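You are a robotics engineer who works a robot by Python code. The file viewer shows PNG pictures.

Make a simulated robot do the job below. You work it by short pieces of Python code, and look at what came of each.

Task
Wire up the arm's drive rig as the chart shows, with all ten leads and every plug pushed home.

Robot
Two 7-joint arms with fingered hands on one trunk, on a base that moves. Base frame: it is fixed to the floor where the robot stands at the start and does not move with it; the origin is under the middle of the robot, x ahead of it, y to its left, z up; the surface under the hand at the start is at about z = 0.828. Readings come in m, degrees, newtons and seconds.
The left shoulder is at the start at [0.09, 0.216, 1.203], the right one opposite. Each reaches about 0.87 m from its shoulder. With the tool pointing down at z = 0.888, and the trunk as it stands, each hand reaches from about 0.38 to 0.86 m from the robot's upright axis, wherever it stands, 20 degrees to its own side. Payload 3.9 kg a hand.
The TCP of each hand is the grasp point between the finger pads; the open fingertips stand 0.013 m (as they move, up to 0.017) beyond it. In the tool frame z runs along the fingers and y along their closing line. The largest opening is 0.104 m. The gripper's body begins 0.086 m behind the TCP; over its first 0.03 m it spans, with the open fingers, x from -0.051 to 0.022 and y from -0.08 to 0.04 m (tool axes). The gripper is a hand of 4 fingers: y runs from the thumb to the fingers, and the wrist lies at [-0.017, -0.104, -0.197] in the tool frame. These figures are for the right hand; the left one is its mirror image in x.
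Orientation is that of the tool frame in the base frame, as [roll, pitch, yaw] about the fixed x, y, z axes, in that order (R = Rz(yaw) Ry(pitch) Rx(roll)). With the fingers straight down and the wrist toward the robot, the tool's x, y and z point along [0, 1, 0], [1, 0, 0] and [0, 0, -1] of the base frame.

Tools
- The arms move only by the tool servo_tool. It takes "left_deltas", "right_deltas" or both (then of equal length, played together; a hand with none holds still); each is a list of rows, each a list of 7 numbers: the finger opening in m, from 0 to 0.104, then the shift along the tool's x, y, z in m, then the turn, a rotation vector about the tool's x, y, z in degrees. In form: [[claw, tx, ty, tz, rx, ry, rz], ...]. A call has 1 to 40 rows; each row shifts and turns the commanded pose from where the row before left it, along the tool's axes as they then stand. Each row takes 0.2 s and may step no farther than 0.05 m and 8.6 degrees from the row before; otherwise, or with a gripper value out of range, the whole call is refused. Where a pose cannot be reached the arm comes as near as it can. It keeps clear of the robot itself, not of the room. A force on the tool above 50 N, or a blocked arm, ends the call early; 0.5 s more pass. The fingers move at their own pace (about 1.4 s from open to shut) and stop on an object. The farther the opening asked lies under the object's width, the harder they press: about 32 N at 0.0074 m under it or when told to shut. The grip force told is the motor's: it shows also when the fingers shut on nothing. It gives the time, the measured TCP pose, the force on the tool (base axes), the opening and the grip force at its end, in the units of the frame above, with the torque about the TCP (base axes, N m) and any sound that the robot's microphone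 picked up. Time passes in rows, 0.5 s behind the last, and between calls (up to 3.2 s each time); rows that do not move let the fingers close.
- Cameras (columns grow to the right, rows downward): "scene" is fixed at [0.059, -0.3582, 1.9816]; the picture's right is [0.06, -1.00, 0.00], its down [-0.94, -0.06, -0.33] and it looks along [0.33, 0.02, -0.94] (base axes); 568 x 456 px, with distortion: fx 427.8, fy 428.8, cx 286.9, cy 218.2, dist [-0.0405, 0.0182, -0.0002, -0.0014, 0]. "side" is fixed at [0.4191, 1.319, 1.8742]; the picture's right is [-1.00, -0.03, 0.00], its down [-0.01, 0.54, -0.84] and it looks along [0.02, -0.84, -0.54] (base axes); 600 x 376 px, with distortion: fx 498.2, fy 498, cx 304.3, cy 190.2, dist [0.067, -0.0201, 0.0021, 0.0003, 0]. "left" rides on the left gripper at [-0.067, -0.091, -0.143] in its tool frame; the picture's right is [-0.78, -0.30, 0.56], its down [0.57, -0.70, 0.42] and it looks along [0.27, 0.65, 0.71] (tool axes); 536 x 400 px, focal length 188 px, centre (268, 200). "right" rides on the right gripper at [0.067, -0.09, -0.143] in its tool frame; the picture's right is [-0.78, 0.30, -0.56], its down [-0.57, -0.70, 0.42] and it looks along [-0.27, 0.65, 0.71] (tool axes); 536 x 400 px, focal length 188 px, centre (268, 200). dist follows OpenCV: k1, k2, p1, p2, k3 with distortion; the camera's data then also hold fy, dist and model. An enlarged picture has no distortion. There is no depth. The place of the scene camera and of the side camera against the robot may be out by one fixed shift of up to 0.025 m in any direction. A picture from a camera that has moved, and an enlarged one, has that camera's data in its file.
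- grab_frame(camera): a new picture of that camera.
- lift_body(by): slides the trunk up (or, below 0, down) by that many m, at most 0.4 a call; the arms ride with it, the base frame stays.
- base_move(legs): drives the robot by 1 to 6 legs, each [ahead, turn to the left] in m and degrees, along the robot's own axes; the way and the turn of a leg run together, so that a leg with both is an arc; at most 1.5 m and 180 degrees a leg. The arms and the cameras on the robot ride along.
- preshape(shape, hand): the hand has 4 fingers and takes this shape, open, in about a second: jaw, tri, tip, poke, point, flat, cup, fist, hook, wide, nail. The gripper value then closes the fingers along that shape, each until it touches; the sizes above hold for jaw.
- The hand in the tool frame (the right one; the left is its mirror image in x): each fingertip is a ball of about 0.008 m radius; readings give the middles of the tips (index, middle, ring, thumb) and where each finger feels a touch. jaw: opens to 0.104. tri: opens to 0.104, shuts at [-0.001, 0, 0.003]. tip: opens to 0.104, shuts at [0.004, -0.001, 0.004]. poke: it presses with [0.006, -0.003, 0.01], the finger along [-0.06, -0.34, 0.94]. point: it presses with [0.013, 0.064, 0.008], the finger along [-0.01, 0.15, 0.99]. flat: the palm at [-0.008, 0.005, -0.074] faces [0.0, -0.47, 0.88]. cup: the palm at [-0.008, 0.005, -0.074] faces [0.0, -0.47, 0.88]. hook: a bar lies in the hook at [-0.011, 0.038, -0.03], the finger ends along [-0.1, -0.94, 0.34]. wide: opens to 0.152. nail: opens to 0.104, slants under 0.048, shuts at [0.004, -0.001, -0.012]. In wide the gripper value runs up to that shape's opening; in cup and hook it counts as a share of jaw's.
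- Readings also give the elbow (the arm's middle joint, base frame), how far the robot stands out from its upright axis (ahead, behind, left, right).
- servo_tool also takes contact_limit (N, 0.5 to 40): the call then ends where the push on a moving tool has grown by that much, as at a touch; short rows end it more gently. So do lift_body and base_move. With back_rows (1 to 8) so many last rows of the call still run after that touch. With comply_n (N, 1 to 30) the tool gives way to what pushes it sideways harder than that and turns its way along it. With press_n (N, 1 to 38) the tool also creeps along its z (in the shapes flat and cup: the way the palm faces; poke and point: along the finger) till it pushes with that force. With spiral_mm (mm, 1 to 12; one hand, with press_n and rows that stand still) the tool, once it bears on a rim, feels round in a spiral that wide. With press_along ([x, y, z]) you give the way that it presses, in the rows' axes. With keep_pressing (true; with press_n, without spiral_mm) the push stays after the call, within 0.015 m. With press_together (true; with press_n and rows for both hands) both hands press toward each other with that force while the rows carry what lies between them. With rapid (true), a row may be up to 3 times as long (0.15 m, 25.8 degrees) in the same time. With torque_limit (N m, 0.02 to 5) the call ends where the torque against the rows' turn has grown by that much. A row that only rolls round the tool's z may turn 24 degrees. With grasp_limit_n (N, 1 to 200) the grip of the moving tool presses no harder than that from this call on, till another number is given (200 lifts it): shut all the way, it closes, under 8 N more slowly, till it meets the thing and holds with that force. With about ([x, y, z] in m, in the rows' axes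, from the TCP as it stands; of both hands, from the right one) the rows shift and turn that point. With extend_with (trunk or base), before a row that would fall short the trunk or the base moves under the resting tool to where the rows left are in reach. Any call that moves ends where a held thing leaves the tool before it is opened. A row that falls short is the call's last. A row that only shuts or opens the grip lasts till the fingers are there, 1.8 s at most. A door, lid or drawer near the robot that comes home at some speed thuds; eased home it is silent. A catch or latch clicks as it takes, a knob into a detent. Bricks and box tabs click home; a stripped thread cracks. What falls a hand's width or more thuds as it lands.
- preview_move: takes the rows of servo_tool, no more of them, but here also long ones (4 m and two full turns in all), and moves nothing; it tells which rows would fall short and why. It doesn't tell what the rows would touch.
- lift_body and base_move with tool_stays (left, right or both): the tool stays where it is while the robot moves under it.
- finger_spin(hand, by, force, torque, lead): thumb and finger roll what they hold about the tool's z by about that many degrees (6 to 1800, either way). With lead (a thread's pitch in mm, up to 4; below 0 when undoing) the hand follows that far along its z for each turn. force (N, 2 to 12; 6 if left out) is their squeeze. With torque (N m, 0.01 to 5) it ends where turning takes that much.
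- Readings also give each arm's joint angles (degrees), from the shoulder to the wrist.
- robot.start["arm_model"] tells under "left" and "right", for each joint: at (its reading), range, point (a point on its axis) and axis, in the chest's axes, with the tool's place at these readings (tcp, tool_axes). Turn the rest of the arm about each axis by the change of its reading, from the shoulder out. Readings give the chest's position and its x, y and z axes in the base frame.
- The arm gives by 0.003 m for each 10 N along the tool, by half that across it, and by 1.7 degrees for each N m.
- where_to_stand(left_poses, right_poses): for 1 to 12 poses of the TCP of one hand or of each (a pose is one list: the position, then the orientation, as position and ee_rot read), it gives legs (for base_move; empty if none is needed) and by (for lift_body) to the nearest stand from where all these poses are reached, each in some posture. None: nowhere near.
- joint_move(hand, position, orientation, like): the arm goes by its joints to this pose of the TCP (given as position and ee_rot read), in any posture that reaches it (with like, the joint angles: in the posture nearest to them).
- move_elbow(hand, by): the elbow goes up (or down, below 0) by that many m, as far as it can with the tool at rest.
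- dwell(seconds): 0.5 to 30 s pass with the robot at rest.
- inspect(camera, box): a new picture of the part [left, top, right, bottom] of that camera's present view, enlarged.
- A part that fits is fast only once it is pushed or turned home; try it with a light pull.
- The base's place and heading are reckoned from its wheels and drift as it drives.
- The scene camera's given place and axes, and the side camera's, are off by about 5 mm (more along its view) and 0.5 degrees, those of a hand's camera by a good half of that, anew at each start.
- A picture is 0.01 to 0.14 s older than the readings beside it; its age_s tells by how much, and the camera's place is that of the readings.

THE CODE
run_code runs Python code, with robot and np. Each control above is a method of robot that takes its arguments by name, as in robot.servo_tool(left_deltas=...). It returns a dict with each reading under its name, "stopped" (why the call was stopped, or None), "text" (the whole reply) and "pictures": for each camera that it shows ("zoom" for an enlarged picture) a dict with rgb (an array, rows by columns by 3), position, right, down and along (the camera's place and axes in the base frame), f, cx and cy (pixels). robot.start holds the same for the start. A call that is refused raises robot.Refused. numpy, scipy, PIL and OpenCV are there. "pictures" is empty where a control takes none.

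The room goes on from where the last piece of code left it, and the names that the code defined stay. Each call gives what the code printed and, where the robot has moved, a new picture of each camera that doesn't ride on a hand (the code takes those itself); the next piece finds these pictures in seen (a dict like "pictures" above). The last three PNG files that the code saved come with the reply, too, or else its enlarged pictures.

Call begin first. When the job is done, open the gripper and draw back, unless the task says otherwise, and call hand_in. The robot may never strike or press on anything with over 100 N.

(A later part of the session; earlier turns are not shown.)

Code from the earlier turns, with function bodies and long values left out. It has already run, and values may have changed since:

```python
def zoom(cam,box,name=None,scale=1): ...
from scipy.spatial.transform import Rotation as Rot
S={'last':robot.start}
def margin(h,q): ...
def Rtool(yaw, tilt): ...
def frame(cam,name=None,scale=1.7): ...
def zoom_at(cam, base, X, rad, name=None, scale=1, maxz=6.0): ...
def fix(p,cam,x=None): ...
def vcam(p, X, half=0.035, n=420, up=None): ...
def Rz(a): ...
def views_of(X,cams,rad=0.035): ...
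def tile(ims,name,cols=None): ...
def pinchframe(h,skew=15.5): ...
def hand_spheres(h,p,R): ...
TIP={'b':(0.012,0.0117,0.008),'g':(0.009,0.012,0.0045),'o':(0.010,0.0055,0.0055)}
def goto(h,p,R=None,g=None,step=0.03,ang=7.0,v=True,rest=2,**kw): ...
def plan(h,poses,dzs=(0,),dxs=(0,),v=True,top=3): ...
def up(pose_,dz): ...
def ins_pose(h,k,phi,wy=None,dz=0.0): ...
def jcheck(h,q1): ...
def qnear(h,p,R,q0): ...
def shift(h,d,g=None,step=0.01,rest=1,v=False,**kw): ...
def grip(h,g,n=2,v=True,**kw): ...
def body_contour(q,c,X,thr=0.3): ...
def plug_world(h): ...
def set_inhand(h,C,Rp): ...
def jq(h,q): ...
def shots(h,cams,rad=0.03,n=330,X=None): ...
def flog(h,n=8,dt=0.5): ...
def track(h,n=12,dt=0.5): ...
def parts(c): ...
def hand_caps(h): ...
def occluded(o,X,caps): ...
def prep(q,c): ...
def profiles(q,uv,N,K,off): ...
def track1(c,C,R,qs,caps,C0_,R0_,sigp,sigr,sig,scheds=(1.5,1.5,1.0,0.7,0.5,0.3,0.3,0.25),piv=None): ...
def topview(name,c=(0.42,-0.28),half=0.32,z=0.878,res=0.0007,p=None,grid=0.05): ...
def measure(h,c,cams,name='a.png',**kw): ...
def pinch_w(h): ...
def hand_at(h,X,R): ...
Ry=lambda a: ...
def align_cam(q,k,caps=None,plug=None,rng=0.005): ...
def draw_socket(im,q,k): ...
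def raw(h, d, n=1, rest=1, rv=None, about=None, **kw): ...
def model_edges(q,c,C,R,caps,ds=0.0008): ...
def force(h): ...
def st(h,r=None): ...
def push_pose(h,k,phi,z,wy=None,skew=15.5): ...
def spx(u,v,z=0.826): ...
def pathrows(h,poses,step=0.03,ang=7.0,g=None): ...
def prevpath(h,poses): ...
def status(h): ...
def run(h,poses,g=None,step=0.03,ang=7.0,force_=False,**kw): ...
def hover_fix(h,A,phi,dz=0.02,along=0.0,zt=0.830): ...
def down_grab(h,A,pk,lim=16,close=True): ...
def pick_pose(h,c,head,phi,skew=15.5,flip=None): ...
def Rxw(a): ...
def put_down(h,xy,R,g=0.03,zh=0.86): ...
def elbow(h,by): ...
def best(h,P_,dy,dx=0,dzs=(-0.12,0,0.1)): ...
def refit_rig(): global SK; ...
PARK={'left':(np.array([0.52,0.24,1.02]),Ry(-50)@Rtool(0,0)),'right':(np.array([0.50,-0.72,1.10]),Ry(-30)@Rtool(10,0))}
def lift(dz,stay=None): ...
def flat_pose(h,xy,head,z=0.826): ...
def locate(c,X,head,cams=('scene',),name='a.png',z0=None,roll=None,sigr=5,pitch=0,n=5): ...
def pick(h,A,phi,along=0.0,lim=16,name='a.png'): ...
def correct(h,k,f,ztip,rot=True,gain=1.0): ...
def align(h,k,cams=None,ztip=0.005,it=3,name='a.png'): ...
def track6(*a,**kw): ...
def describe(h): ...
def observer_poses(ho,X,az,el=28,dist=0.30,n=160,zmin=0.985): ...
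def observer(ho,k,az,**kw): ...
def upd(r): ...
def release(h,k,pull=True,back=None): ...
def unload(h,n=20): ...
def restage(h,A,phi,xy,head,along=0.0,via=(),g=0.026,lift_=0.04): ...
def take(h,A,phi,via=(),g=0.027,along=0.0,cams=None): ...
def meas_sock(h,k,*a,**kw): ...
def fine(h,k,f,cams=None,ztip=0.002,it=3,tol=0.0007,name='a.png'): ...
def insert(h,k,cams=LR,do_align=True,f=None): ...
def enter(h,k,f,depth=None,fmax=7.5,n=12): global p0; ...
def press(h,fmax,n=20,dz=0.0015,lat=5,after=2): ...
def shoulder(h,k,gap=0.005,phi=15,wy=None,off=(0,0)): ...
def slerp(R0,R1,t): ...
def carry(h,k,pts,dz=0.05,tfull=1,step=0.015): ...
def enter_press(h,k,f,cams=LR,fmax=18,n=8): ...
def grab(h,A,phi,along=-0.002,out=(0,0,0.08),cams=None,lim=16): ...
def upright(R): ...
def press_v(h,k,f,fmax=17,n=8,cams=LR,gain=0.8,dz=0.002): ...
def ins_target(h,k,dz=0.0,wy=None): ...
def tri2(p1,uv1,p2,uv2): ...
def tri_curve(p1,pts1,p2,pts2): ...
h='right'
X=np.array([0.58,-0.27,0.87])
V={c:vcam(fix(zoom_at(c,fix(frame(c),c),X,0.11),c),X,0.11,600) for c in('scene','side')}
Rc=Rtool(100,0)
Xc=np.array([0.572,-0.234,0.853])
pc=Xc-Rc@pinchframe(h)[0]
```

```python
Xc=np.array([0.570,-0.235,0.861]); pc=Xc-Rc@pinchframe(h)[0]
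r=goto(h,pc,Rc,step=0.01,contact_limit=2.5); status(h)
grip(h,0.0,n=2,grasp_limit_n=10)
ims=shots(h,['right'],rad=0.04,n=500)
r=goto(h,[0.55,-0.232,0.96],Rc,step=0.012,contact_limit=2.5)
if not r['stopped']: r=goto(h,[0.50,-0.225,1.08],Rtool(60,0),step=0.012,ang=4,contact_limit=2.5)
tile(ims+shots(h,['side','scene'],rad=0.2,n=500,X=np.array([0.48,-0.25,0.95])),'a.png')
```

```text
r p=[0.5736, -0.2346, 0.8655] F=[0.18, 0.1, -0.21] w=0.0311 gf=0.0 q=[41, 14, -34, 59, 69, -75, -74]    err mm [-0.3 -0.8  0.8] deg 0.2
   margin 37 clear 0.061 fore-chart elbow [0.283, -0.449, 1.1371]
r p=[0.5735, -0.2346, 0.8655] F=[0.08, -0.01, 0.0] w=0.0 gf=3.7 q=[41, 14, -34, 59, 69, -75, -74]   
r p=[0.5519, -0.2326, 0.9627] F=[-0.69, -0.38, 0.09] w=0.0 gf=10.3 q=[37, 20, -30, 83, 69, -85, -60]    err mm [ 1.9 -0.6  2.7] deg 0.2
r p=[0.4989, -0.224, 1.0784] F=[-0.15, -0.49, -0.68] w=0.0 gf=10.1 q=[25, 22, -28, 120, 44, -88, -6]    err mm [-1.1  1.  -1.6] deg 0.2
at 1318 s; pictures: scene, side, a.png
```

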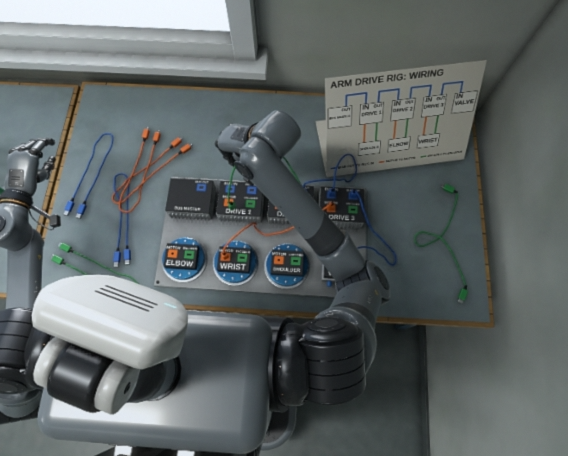

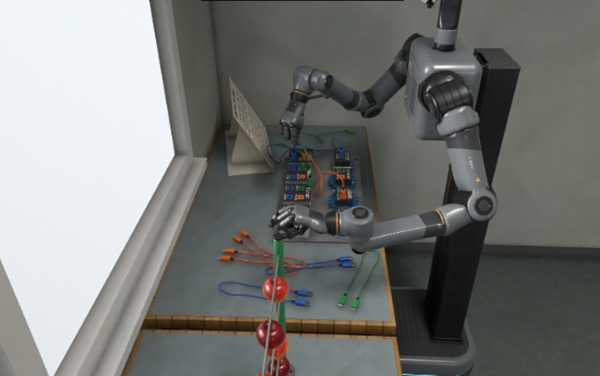

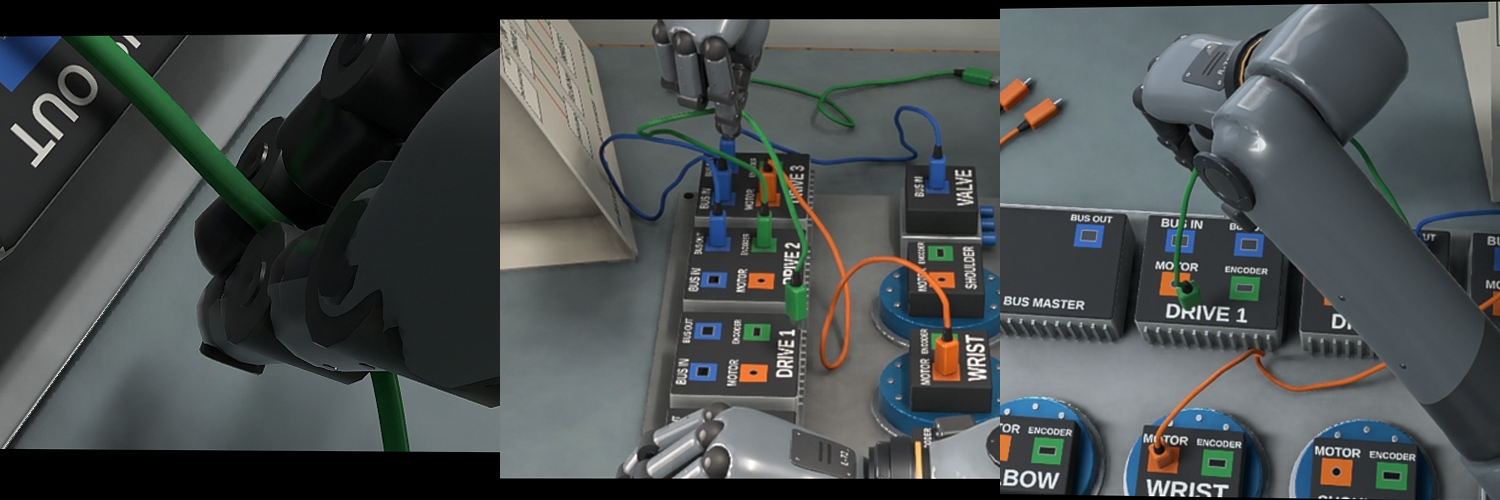

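```python
Rc=Rtool(5,0)
r=goto(h,[0.685,-0.245,1.085],Rc,step=0.015,ang=4,contact_limit=2.5); status(h)
ims=shots(h,['side','scene'],rad=0.2,n=500,X=np.array([0.62,-0.25,0.93]))
tile(ims,'a.png')
```

```text
r p=[0.6869, -0.2436, 1.085] F=[-0.81, -0.24, -0.86] w=0.0 gf=10.6 q=[46, 13, -31, 81, 15, -81, 37]    err mm [1.9 1.4 0. ] deg 0.2
   margin 34 clear 0.135 palm-sill elbow [0.3035, -0.4412, 1.1614]
at 1330 s; pictures: scene, side, a.png
```

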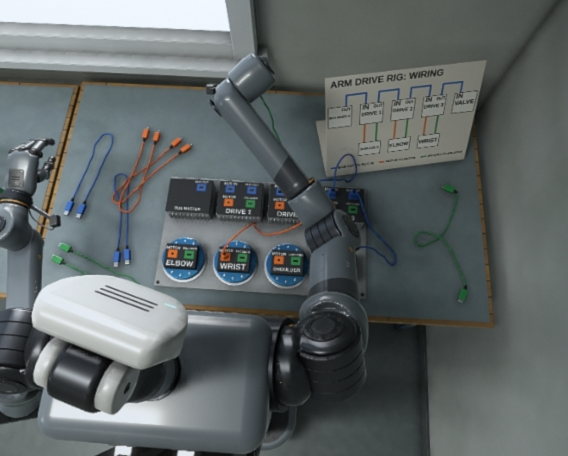

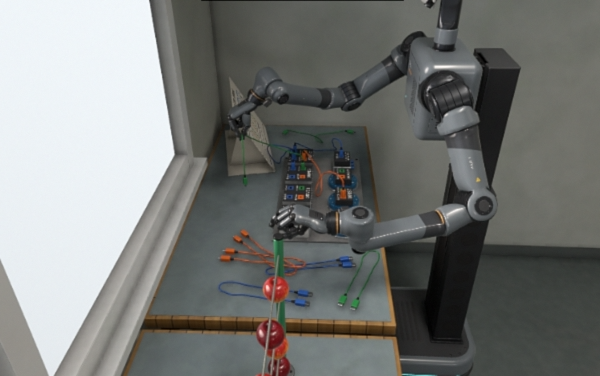

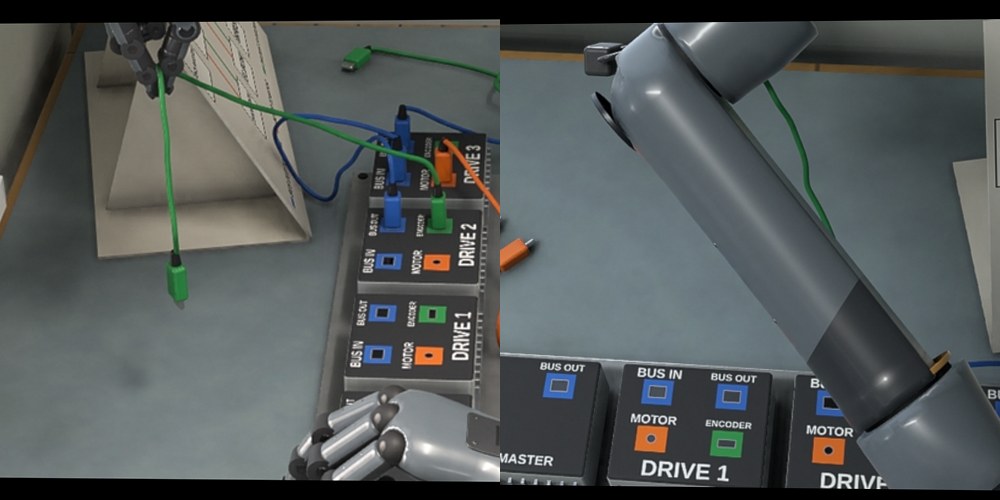

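```python
Rl=Ry(-15)@Rc if (Ry(-15)@Rc)[0,2]>0 else Ry(15)@Rc; print(Rl[:,2])
r=goto(h,[0.72,-0.25,0.99],Rl,step=0.012,ang=3,contact_limit=2.5); status(h)
if not r['stopped']: r=goto(h,[0.715,-0.295,0.92],Rl,step=0.008,contact_limit=2.5)
if not r['stopped']: r=goto(h,[0.71,-0.33,0.865],Rl,step=0.008,contact_limit=2.5); status(h)
ims=shots(h,['side','right'],rad=0.15,n=450,X=np.array([0.68,-0.25,0.85]))
grip(h,0.07,n=2)
tile(ims+shots(h,['side','right'],rad=0.15,n=450,X=np.array([0.68,-0.25,0.85])),'a.png',cols=2)
```

```text
[ 0.2588  0.     -0.9659]
r p=[0.7189, -0.2513, 0.9902] F=[-0.1, 0.1, -0.16] w=0.0 gf=10.3 q=[37, 12, -37, 72, -2, -53, 46]    err mm [-1.1 -1.3  0.2] deg 0.4
   margin 36 clear 0.064 palm-sill elbow [0.2701, -0.4463, 1.1217]
r p=[0.7153, -0.2957, 0.9205] F=[0.32, 0.09, -0.07] w=0.0 gf=9.9 q=[33, 15, -38, 66, -4, -42, 47]    err mm [ 0.3 -0.7  0.5] deg 0.3
r p=[0.7098, -0.3304, 0.8638] F=[-0.34, 0.35, -0.1] w=0.0 gf=9.5 q=[30, 15, -38, 57, -8, -31, 50]    err mm [-0.2 -0.4 -1.2] deg 0.4
   margin 38 clear 0.048 wrist-chart elbow [0.2375, -0.4641, 1.1038]
r p=[0.7099, -0.3304, 0.8639] F=[0.13, 0.0, 0.05] w=0.0719 gf=0.0 q=[30, 15, -38, 58, -8, -31, 50]
at 1346 s; pictures: scene, side, a.png
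```

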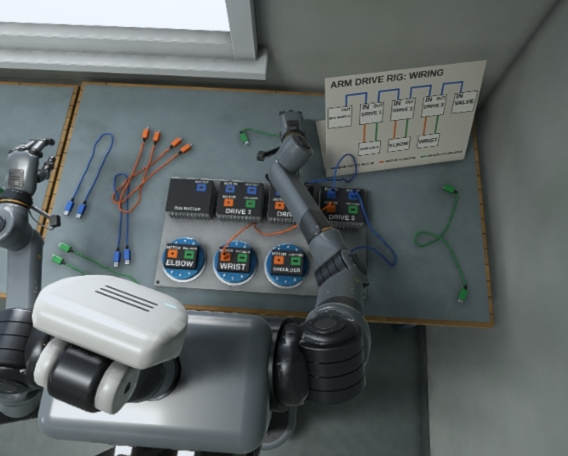

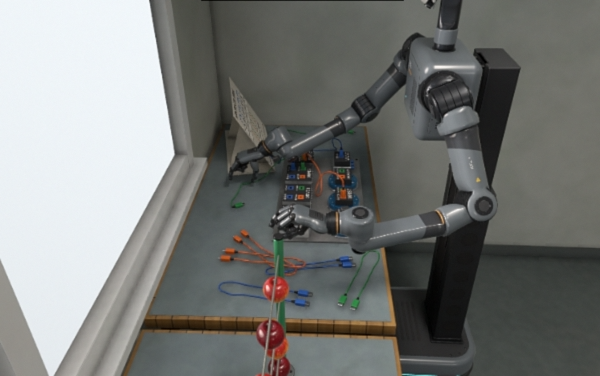

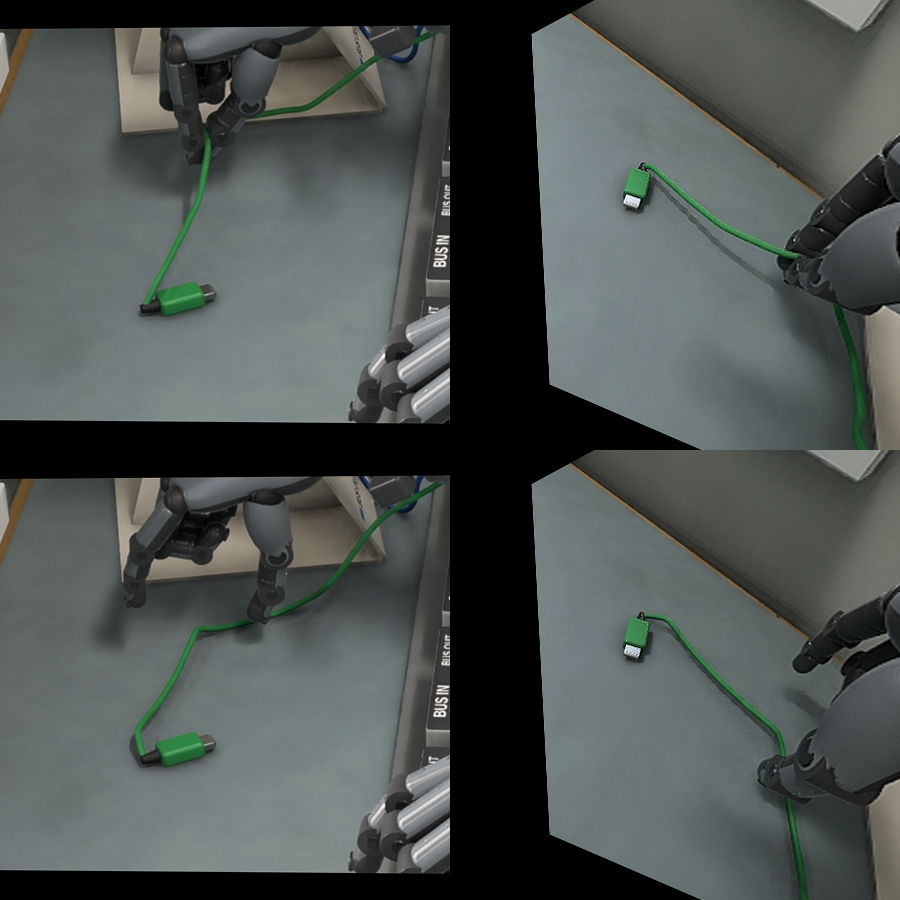

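```python
r=shift(h,[-0.02,0.01,0.09],step=0.012,contact_limit=2.5,v=True)
run(h,[(np.array([0.62,-0.32,1.06]),Rl),(np.array([0.52,-0.55,1.12]),PARK['right'][1]),PARK['right']],g=0.028)
run('left',[(np.array([0.45,0.30,1.25]),PARK['left'][1])])
lift(-0.08,'both')
topview('b.png',c=(0.50,0.0),half=0.34,res=0.0007,z=0.825)
p=zoom('scene',(50,115,210,285),'c.png',1.6)
```

```text
r p=[0.6896, -0.3211, 0.9547] F=[0.1, 0.7, -0.3] w=0.0719 gf=0.1 q=[27, 21, -37, 81, -1, -48, 44]    err mm [-0.3 -0.7  0.8] deg 0.0
preview: every row is in reach
r p=[0.5018, -0.7194, 1.0978] F=[0.07, -0.33, 0.24] w=0.0281 gf=0.0 q=[-48, 86, 22, 112, 72, 0, 6]    err mm [ 1.8  0.6 -2.2] deg 0.3
   margin 17 clear 0.149 fore-rwall elbow [-0.0074, -0.7033, 1.3446]
preview: every row is in reach
l p=[0.4518, 0.3021, 1.2518] F=[-0.23, -0.17, 0.85] w=0.0279 gf=0.0 q=[-49, 53, 41, 118, -42, 11, 111]    err mm [1.8 2.1 1.8] deg 0.3
   margin 16 clear 0.150 palm-pole elbow [-0.0996, 0.2509, 1.2431]
chest z 1.2543 L [0.4507, 0.3017, 1.2504] R [0.5018, -0.7193, 1.0976] None
at 1362 s; pictures: scene, side, b.png, c.png
```

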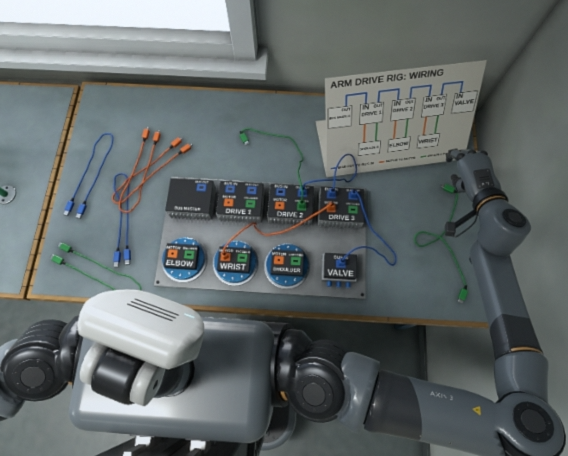

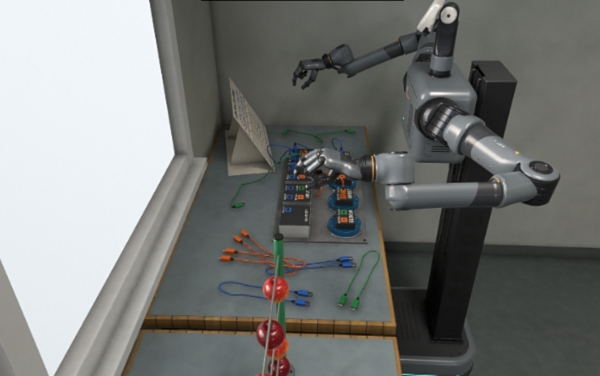

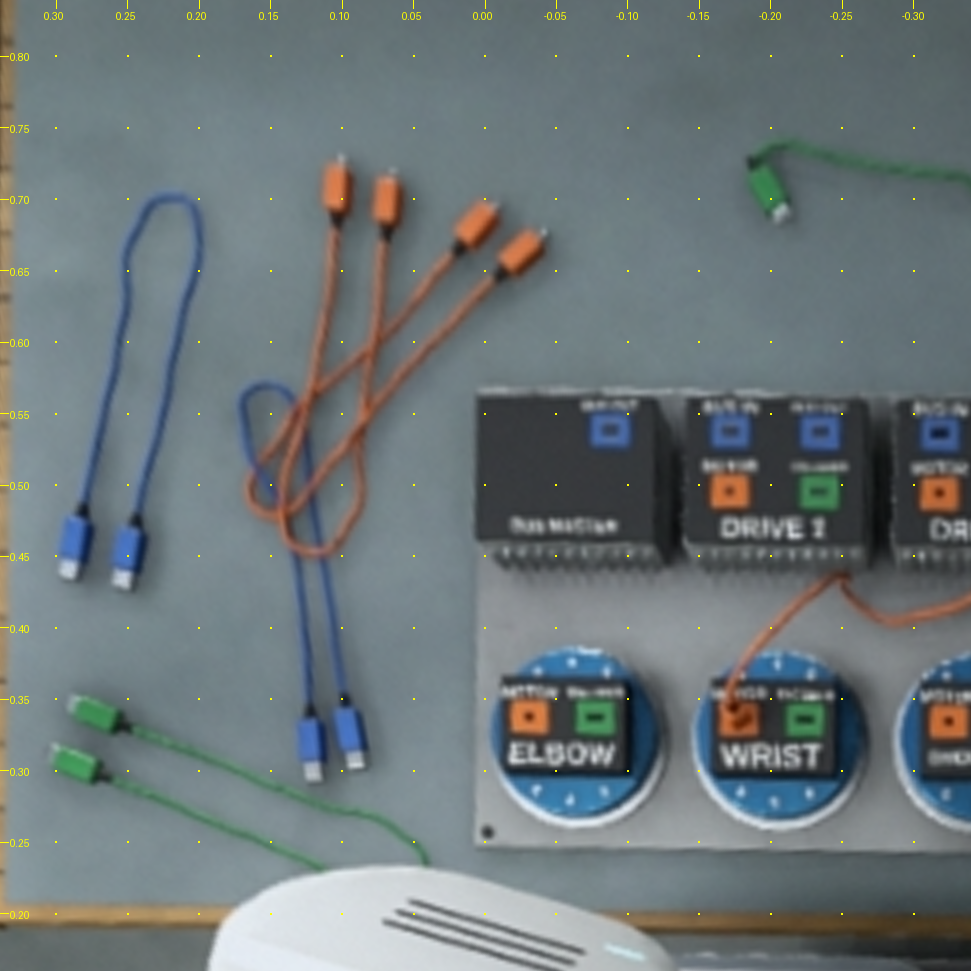

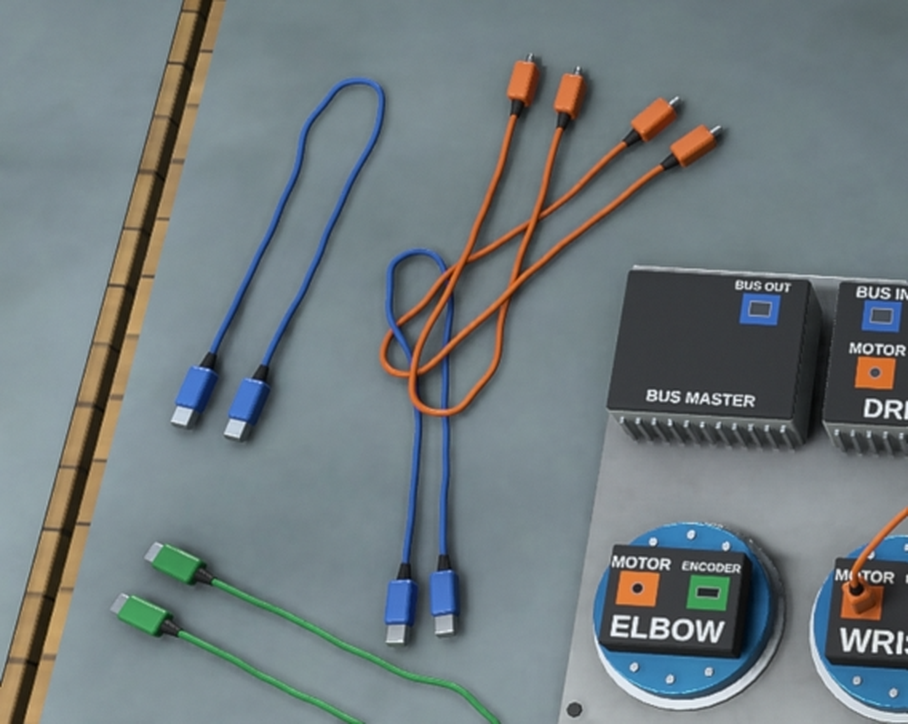

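```python
elbow('right',-0.2)
h='left'
A=locate('b',(0.455,0.249),172,cams=('scene','side'))
pk=pick_pose(h,[*A['c'][:2],0.830],A['head'],85); print(pk)
PLAT=np.array([0.485,-0.045])
def stage_poses(h,A,phi,xy,head,z=0.890):
    pk=pick_pose(h,[*A['c'][:2],A['c'][2]+0.005],A['head'],phi)
    dh=(head-A['head']+180)%360-180; Rd=Rz(np.radians(dh))@pk[1]; pd=np.array([*xy,z])-Rd@pinchframe(h)[0]
    return pk,(pd,Rd)
pk,PD=stage_poses(h,A,85,PLAT,-90)
PA=pick_pose(h,[*PLAT,0.890],-90,38); print(PA,hand_spheres(h,*PA))
plan(h,[up(pk,0.1),pk,up(pk,0.1),up(PD,0.05),PD,up(PD,0.05),up(PA,0.03),PA,up(PA,0.1),ins_pose(h,'D1_out',38,dz=0.1),ins_pose(h,'D1_out',38)],top=4)
print(S['last']['left_joint angles'],hand_spheres(h,*ins_pose(h,'D1_out',38)))
```

```text
elbow [0.0042, -0.6651, 1.1118] [-19, 55, 35, 96, -86, 46, 137] None
  roll 0 score 168;  roll 90 score 166; -> b [0.4531 0.2469 0.8253] head 169.4 pitch 0.1 bank -7.0 roll 0 ['scene', 'side'] off [ 0.  -0.   0.1  0.4]
(array([0.4575, 0.2468, 0.8333]), array([[ 0.9922,  0.0868, -0.0893],
       [ 0.0868, -0.9962, -0.0037],
       [-0.0893, -0.0041, -0.996 ]]))
(array([ 0.4843, -0.0396,  0.8891]), array([[-0.2672,  0.9634,  0.02  ],
       [ 0.5891,  0.1797, -0.7879],
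       [-0.7626, -0.1987, -0.6155]])) [(array([0.4143, 0.0729, 0.9783]), 0.04, 'wrist'), (array([0.4127, 0.0174, 1.0461]), 0.022, 'cam'), (array([0.4597, 0.0505, 0.9517]), 0.035, 'palm'), (array([0.4986, 0.0419, 0.9314]), 0.03, 'palm')]
  dz 0 dx 0 margin 10 q0 [ 12  74 -12  86 112 -88 -80] q1 [ 32  42 -70 113  -1 -37  12] clear 0.038 palm-drives body 0.138
  dz 0 dx 0 margin 8 q0 [ 40  91 -57  85 135 -74 -90] q1 [ 41  46 -79 112  -6 -35  25] clear 0.038 palm-drives body 0.152
  dz 0 dx 0 margin -1 q0 [ 47  90 -81  71 -33  73  67] q1 [   7   16  -26  105 -147   46  120] clear 0.070 fore-pole body 0.244
  dz 0 dx 0 margin -1 q0 [ 28  85 -51  68 -46  79  73] q1 [   7   16  -26  105 -147   46  120] clear 0.070 fore-pole body 0.244
[-61.6, 62.9, 57.3, 118.6, -38.1, 10.6, 122.3] [(array([ 0.4265, -0.1696,  1.0109]), 0.04, 'wrist'), (array([ 0.3588, -0.1672,  0.9554]), 0.022, 'cam'), (array([ 0.4527, -0.2152,  0.9885]), 0.035, 'palm'), (array([ 0.4725, -0.2544,  0.9799]), 0.03, 'palm')]
at 1364 s; pictures: scene, side, a.png
```

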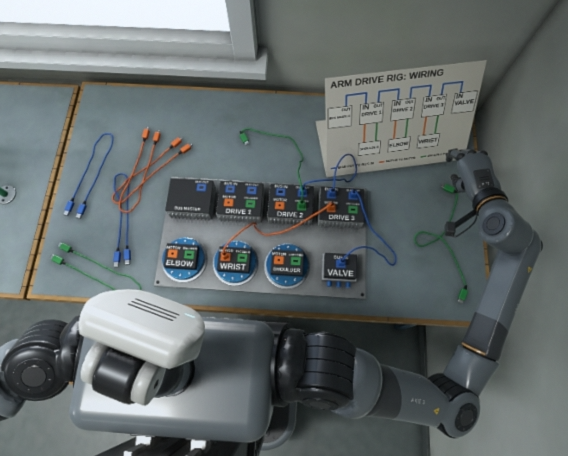

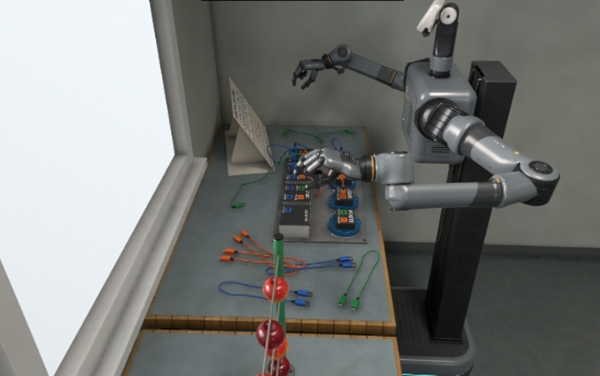

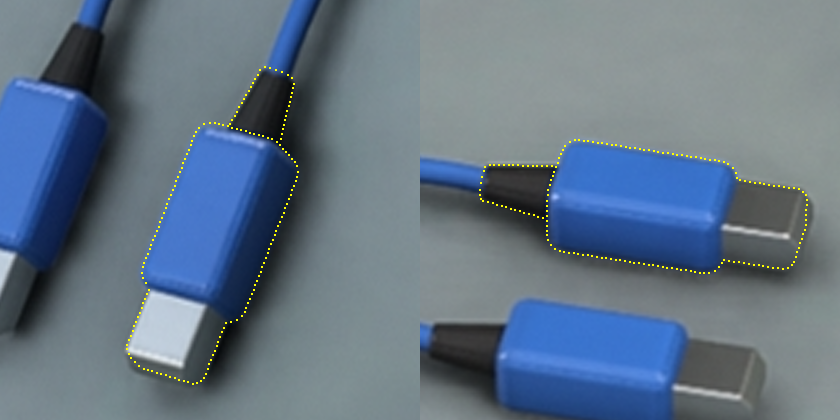

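```python
run(h,[(np.array([0.50,0.18,1.05]),Rtool(0,0)@Rot.from_euler('x',30,degrees=True).as_matrix())])
elbow(h,-0.1)
via=[(np.array([0.46,0.20,1.0]),Rtool(-45,0))]
ok=prevpath(h,via+[up(pk,0.08),pk,up(pk,0.1),up(PD,0.05),PD]) and run(h,via+[up(pk,0.07)],g=0.026)
```

```text
preview: left hand would fall short: row 4 (row 4: joint 6, 7 at its end (1 is at the shoulder); short by 0.04 m and 14.0 degrees; another posture of the arm reaches the last pose; with extend_with the robot looks for a place from which the rows are in reach)
elbow [-0.0633, 0.263, 1.137] [-37, 52, 56, 115, -78, 31, 151] None
preview: left hand would fall short: row 15, 16 (row 15: joint 5, 7 at its end (1 is at the shoulder); short by 0.05 m and 17.0 degrees; another posture of the arm reaches the last pose; with extend_with the robot looks for a place from which the rows are in reach)
at 1365 s; pictures: scene, side
```

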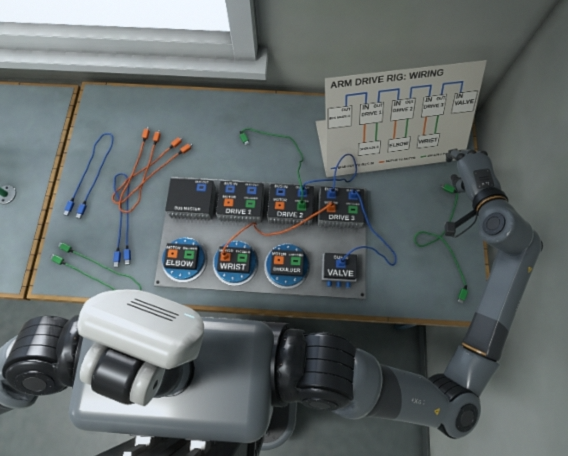

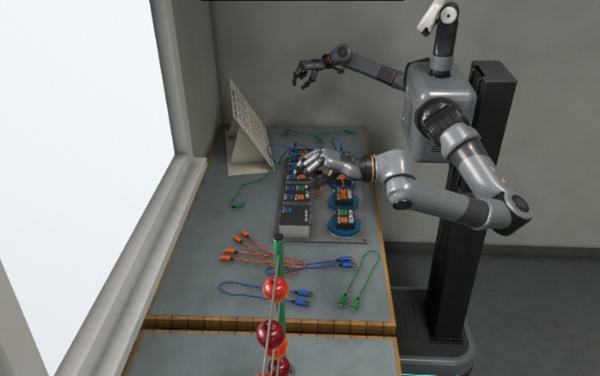

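```python
q,e=qnear(h,np.array([0.50,0.17,1.12]),Rtool(-30,0),[10,50,-10,110,60,-80,0]); print(np.round(q),e,margin(h,q),jcheck(h,q))
cl,bc,lo=jcheck(h,q)
if e<0.002 and cl[0]>0.06 and bc>0.03 and lo>1.0:
    jq(h,q); status(h)
    ok=prevpath(h,[up(pk,0.08),pk,up(pk,0.1),up(PD,0.05),PD]) and run(h,[up(pk,0.07)],g=0.026)
```

```text
[  1.  72.  18. 121.  85. -78.  -2.] 3.698272549223152e-16 22.556013096774763 ((np.float64(0.09933769015082565), 'tcp-pole'), np.float64(0.2402521698138314), np.float64(1.119999543897))
l p=[0.5002, 0.1695, 1.1205] F=[0.3, 0.6, 0.3] w=0.028 gf=0.1 q=[1, 70, 18, 121, 83, -79, -1]    elbow [0.1033, 0.2992, 1.1709]
   margin 22 clear 0.192 fore-pole elbow [0.1033, 0.2992, 1.1709]
preview: every row is in reach
preview: every row is in reach
l p=[0.4585, 0.2465, 0.9] F=[-0.16, 0.15, -0.59] w=0.0251 gf=0.0 q=[9, 59, 0, 83, 96, -96, -80]    err mm [ 1.  -0.3 -3.6] deg 0.2
   margin 19 clear 0.068 fore-pole elbow [0.1382, 0.2695, 1.1195]
at 1372 s; pictures: scene, side
```

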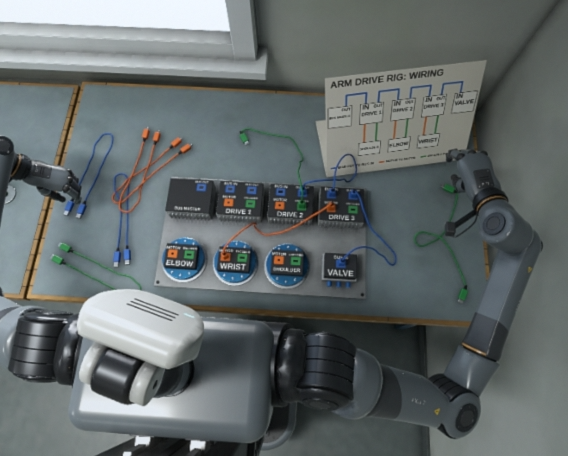

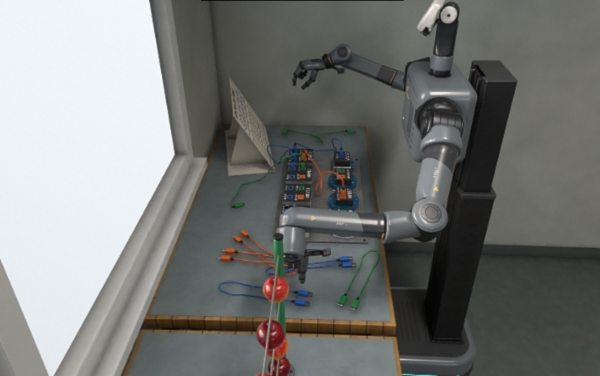

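```python
def grab(h,A,phi,along=-0.002,out=(0,0,0.08),cams=None,lim=16,meas=True,carry_lim=18):
    r=hover_fix(h,A,phi,along=along,zt=(0.830 if A['c'][2]<0.84 else A['c'][2]+0.005))
    if r is None: return False
    pk,ims=r; ok=down_grab(h,A,pk,lim)
    if not ok: tile(ims+shots(h,[h,'side','scene'],n=380),'a.png'); return False
    out=np.array(out,float); r=shift(h,[0,0,0.015],step=0.008); r=shift(h,out-[0,0,0.015],step=0.01,v=True)
    if S['last'][h+'_fingertips'][0][1]-S['last'][h+'_fingertips'][3][1]<0.019 or r['stopped']: print('empty?'); tile(shots(h,[h,'side','scene'],n=380),'a.png'); return False
    if meas: f=measure(h,A['col'],cams or(h,'side','scene'),'a.png',n=12,jr=7,sigr=12)
    grip(h,0.0,n=1,grasp_limit_n=carry_lim,v=False); return True
def set_down(h,PD,g=0.027,lift_=0.06):
    goto(h,*up(PD,0.02),step=0.01,ang=4,v=False)
    r=goto(h,*up(PD,-0.012),step=0.003,contact_limit=2.5,rest=0,v=False)
    if not r['stopped'] or 'force' not in r['stopped']: print('no touch'); return False
    raw(h,[0,0,0.0015],1,1); grip(h,g,n=2,v=False); r=shift(h,[0,0,lift_],step=0.01,contact_limit=2.5); return not r['stopped']
ok=grab(h,A,85,along=0,out=(0,0,0.10),meas=False)
if ok:
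    ok=run(h,[(np.array([0.47,0.12,0.95]),slerp(pk[1],PD[1],0.6)),up(PD,0.04)],step=0.015,ang=6) and set_down(h,PD)
    print(ok)
    A=locate('b',PLAT,-90,cams=('scene','side','left'),z0=0.879)
topview('b.png',c=(0.50,0.05),half=0.28,res=0.0007,z=0.825)
```

```text
hand camera sees plug shifted by [0.5 0.2 0. ] score 59
settled err mm [1.3 0.3 0.6]
l p=[0.4584, 0.2476, 0.8322] F=[0.0, -0.7, -0.2] w=0.0264 gf=0.1 q=[11, 54, -6, 74, 91, -91, -87] STOP stopped in row 14 (left hand): the force on the tool changed by as much as was asked; the   [' [-, -, -, [0.0033, -0.0255, 0.0111]]'] err mm [0.6 0.7 4.9] deg 0.3
tips [0.829  0.8293] xy err [ 0.6  0.7 -1.1]
l p=[0.4584, 0.2479, 0.832] F=[0.03, -0.1, 2.88] w=0.0262 gf=0.0 q=[11, 54, -6, 74, 91, -91, -88]   [' [-, -, -, [0.0021, -0.0238, 0.0122]]']
l p=[0.4572, 0.2472, 0.8347] F=[-0.45, 1.19, 3.74] w=0.0071 gf=15.7 q=[11, 54, -6, 74, 91, -91, -87]   [' [[-0.0058, 0.0056, 0.004], -, -, [-0.0021, -0.0157, 0.0089]]']
[[-0.0078, 0.0107, 0.0051], [0.0107, -0.0034, -0.0463], [0.031, -0.0069, -0.0541], [-0.0003, -0.0165, 0.0046]]
l p=[0.4583, 0.2472, 0.9314] F=[0.2, -0.9, -0.1] w=0.0085 gf=16.1 q=[9, 60, 1, 86, 98, -98, -78]   [' [[-0.0054, 0.0053, 0.0042], -, -, [-0.0015, -0.0097, 0.0031]]'] err mm [-0.7  0.5  0.3] deg 0.1
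preview: every row is in reach
l p=[0.4834, -0.039, 0.9334] F=[0.3, -0.24, -0.17] w=0.0083 gf=17.5 q=[4, 30, -32, 128, 0, -88, 60]   [' [[-0.006, 0.0058, 0.004], -, -, [-0.0018, -0.0099, 0.0032]]'] err mm [-0.9  1.7  0.1] deg 0.2
   margin 16 clear 0.114 palm-drives elbow [0.1171, 0.159, 1.001]
l p=[0.4842, -0.0393, 0.8929] F=[-0.4, 0.4, 1.3] w=0.0082 gf=18.0 q=[1, 30, -34, 123, -3, -82, 62] STOP stopped in row 9 (left hand): the force on the tool changed by as much as was asked; the c  [' [[-0.0064, 0.0052, 0.0044], -, -, [-0.0017, -0.0096, 0.0027]]'] err mm [-0.1  1.4 11.6] deg 0.3
True
  roll 0 score 138;  roll 90 score 128; -> b [ 0.4799 -0.0473  0.8852] head -114.9 pitch 8.8 bank -3.8 roll 0 ['scene', 'side', 'left'] off [ 0.3 -0.  -1.6  0.1 -1.3  1.5]
at 1401 s; pictures: scene, side, a.png, b.png
```

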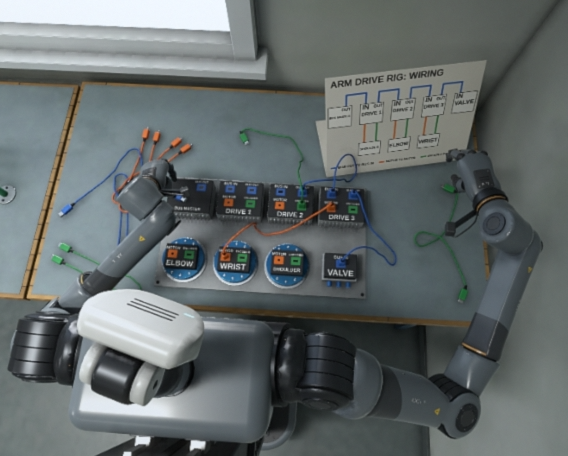

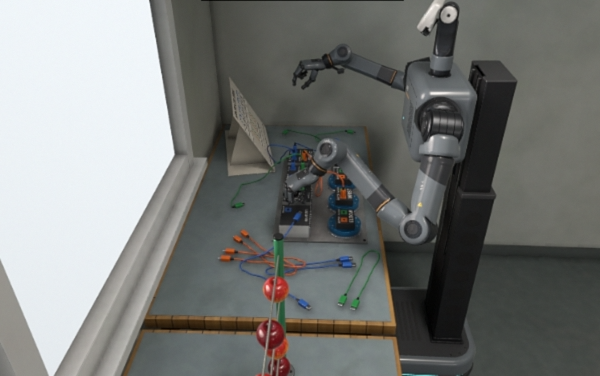

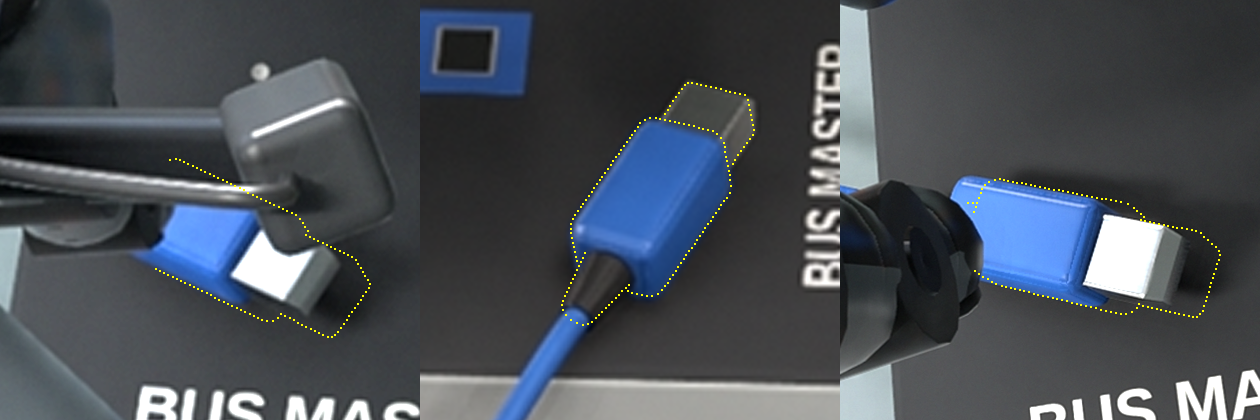

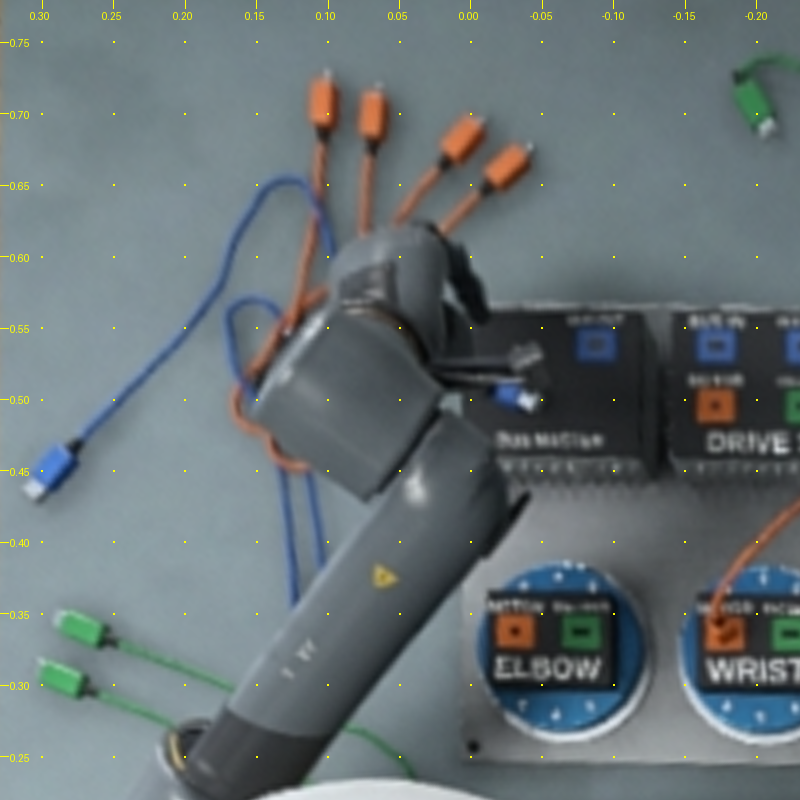

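```python
run(h,[(np.array([0.47,0.0,0.97]),pick_pose(h,[*PLAT,0.89],-105,50)[1])],step=0.015,ang=5)
def locate_free(c,X,head,cams,pitches=(0,15,30),rolls=(0,90),name='a.png',n=5):
    X=np.array(X,float); qs=[q for q in views_of(X,cams) if body_contour(q,c,X) is not None]; caps=hand_caps('right')+hand_caps('left'); best=None
    for roll in (rolls if c!='o' else (0,)):
        for pt in pitches:
            f=track6(c,X,Rz(np.radians(head))@Ry(-pt)@Rxw(roll),qs,caps,sigp=0.006,sigr=12,n=n,jp=0.002,jr=6,v=False); f['roll']=roll; print('%d/%d:%.0f'%(roll,pt,f['score']),end=' ')
            if best is None or f['score']>best['score']: best=f
    f=best; a=f['R'][:,0]; f['head']=np.degrees(np.arctan2(a[1],a[0])); f['pitch']=np.degrees(np.arcsin(a[2])); f['bank']=np.degrees(np.arcsin(f['R'][2,1 if f['roll']==0 else 2]))
    print('->',c,f['c'],'head %.1f pitch %.1f bank %.1f roll %d'%(f['head'],f['pitch'],f['bank'],f['roll']),[q['cam'] for q in qs],'off',np.round(f['off'].ravel()*1000,1))
    if name: tile(f['ims'],name)
    return f
print((Ry(-15)@np.array([1,0,0.])))
A=locate_free('b',[0.481,-0.042,0.889],-115,('scene','side','left'))
```

```text
preview: every row is in reach
l p=[0.4695, 0.0004, 0.9718] F=[-0.21, -0.08, 0.31] w=0.0257 gf=0.1 q=[-6, 29, 2, 129, 55, -78, 35]    err mm [-0.5  0.4  1.8] deg 0.3
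   margin 15 clear 0.134 palm-drives elbow [0.0676, 0.1678, 0.9991]
[0.9659 0.     0.2588]
0/0:224 0/15:225 0/30:219 90/0:204 90/15:199 90/30:168 -> b [ 0.4816 -0.0425  0.8876] head -114.5 pitch 9.0 bank -7.4 roll 0 ['scene', 'side', 'left'] off [-0.  -0.1 -0.1  0.2  0.6  0.4]
at 1403 s; pictures: scene, side, a.png
```

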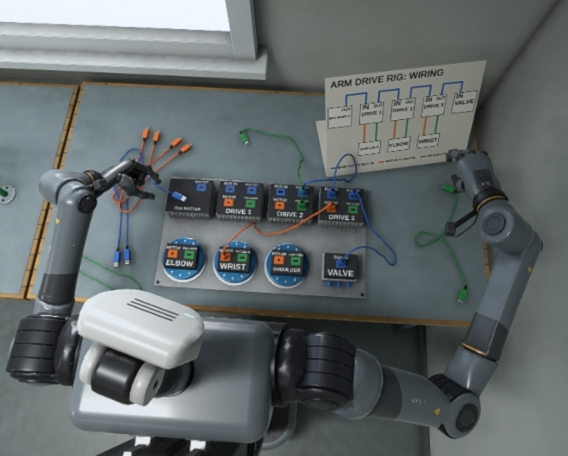

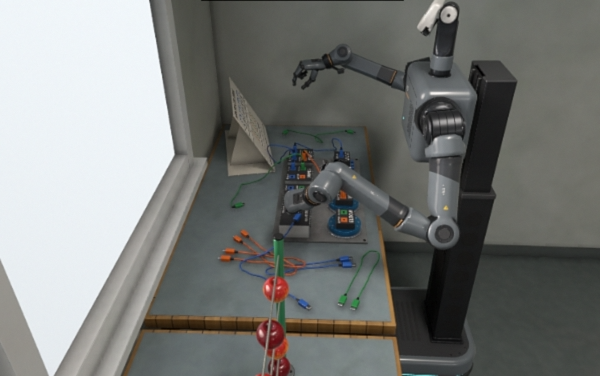

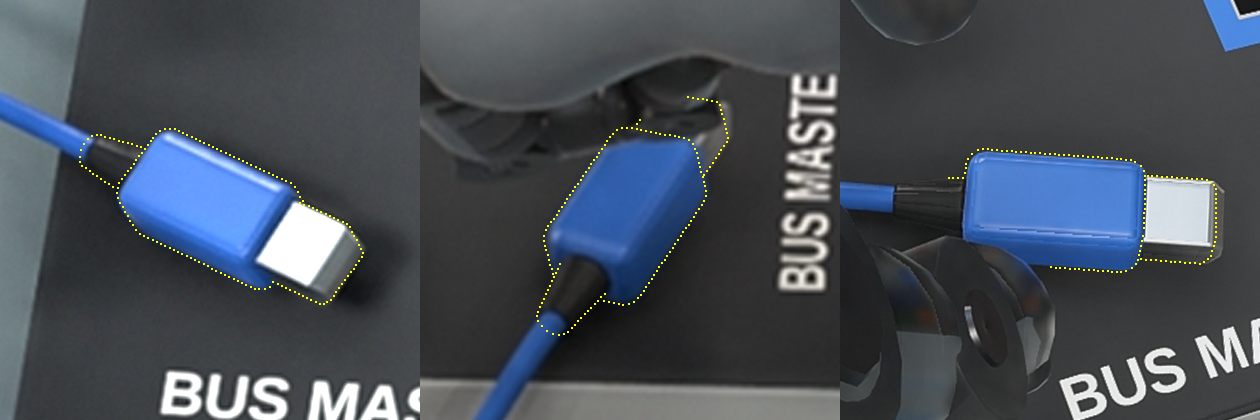

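```python
print(TIP,BODY if 'BODY' in globals() else '')
pk=pick_pose(h,[*A['c'][:2],0.892],A['head'],34)
ok=prevpath(h,[up(pk,0.05),pk]) and run(h,[up(pk,0.05)],g=0.027,step=0.015,ang=4)
r=hover_fix(h,A,34,along=-0.002,zt=0.891); pk,ims=r
down_grab(h,A,pk,close=False); print(S['last']['left_fingertips'],force(h))
tile(ims+shots(h,['left','side','scene'],rad=0.04,n=420,X=A['c']),'a.png',cols=2)
```

```text
{'b': (0.012, 0.0117, 0.008), 'g': (0.009, 0.012, 0.0045), 'o': (0.01, 0.0055, 0.0055)} 
preview: every row is in reach
preview: every row is in reach
l p=[0.4828, -0.0392, 0.9382] F=[-0.24, -0.01, -0.24] w=0.0257 gf=0.1 q=[0, 25, 1, 113, 72, -79, 25]    err mm [-0.4 -1.8 -2.6] deg 0.3
   margin 30 clear 0.073 palm-drives elbow [0.1006, 0.1486, 0.9945]
hand camera sees plug shifted by [-1.9 -1.2  0. ] score 53
settled err mm [ 1.1 -0.6  0.2]
l p=[0.4829, -0.0352, 0.8897] F=[0.7, -0.4, 0.5] w=0.0268 gf=0.1 q=[0, 23, 0, 106, 71, -75, 17] STOP stopped in row 14 (left hand): the force on the tool changed by as much as was asked; the   [' [[-0.0037, 0.0222, 0.0131], -, -, -]'] err mm [0.2 1.2 5.9] deg 0.4
tips [0.8911 0.892 ] xy err [ 0.2  1.2 -0.1]
[[-0.0098, 0.0194, 0.0045], [0.0107, -0.0038, -0.0459], [0.0303, -0.0088, -0.0536], [0.0005, -0.0215, 0.003]] [ 0.7 -0.4  0.5]
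at 1413 s; pictures: scene, side, a.png
```

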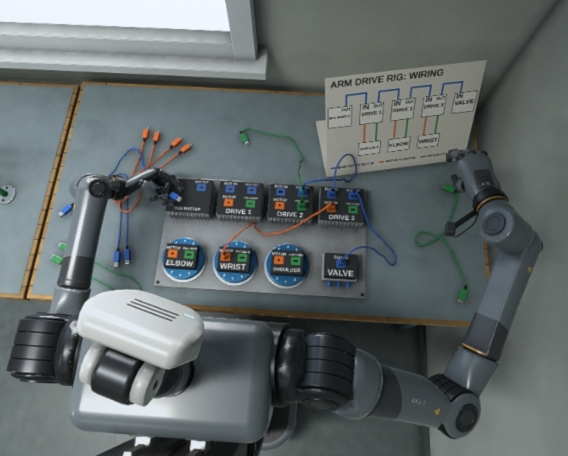

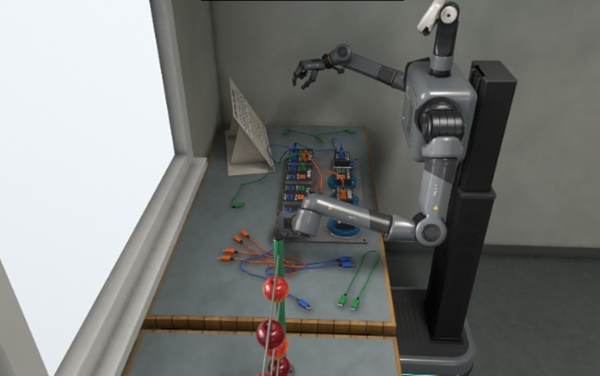

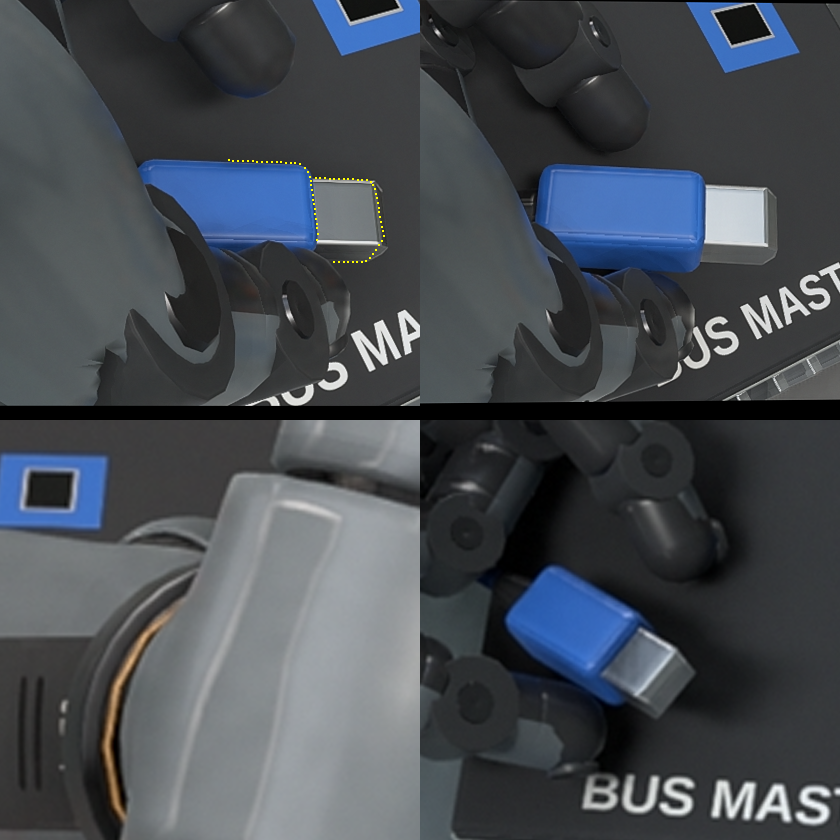

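```python
r=raw(h,[0,0,-0.0005],1,2); r=grip(h,0.0,n=3,grasp_limit_n=16); print(S['last'][h+'_fingertips'])
C=pinch_w(h); C[2]=A['c'][2]+0.0015; set_inhand(h,C,A['R'])
r=shift(h,[0,0,0.06],step=0.01,v=True)
def measure2(h,c,cams,name='a.png'):
    C,R=plug_world(h); qs=views_of(C,cams); o=[]
    for roll in (0,90):
        f=track6(c,C,R@Rxw(roll),qs,hand_caps(h),offs={h:0.0004},n=12,jr=7,sigr=12,v=False); o.append(f); print('roll',roll,'score %.0f'%f['score'])
    f=max(o,key=lambda a:a['score']); set_inhand(h,f['c'],f['R']); describe(h); print(np.round(f['R'],2)); tile(o[0]['ims']+o[1]['ims'],name,cols=len(qs)); return f
f=measure2(h,'b',(h,'side','scene'))
k='D1_out'; print(hand_spheres(h,*ins_target(h,k))[1])
```

```text
l p=[0.4824, -0.0356, 0.89] F=[-0.49, 0.0, 3.11] w=0.0043 gf=15.9 q=[0, 23, 0, 106, 72, -75, 17]   [' [[-0.0071, 0.0058, -0.0124], -, -, [-0.0003, -0.009, 0.0]]']
[[-0.0072, 0.0019, 0.0019], [0.0108, -0.0042, -0.0549], [0.03, -0.007, -0.061], [-0.0003, -0.0105, 0.0023]]
l p=[0.4822, -0.0375, 0.9483] F=[-0.6, 0.3, 0.1] w=0.005 gf=7.5 q=[0, 25, 2, 114, 73, -79, 25]   [' [[-0.0074, 0.0063, -0.0118], -, -, [-0.0022, -0.0072, -0.0069]]'] err mm [-0.2 -1.9 -1.7] deg 0.3
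roll 0 score 22
roll 90 score 23
phi 46.3 slew 6.2 pinch [ 0.1  3.8 -3.6] | [[-0.3   0.23 -0.92]
 [-0.93  0.14  0.34]
 [ 0.21  0.96  0.17]]
(array([ 0.605 , -0.0879,  0.9397]), 0.022, 'cam')
at 1417 s; pictures: scene, side, a.png
```

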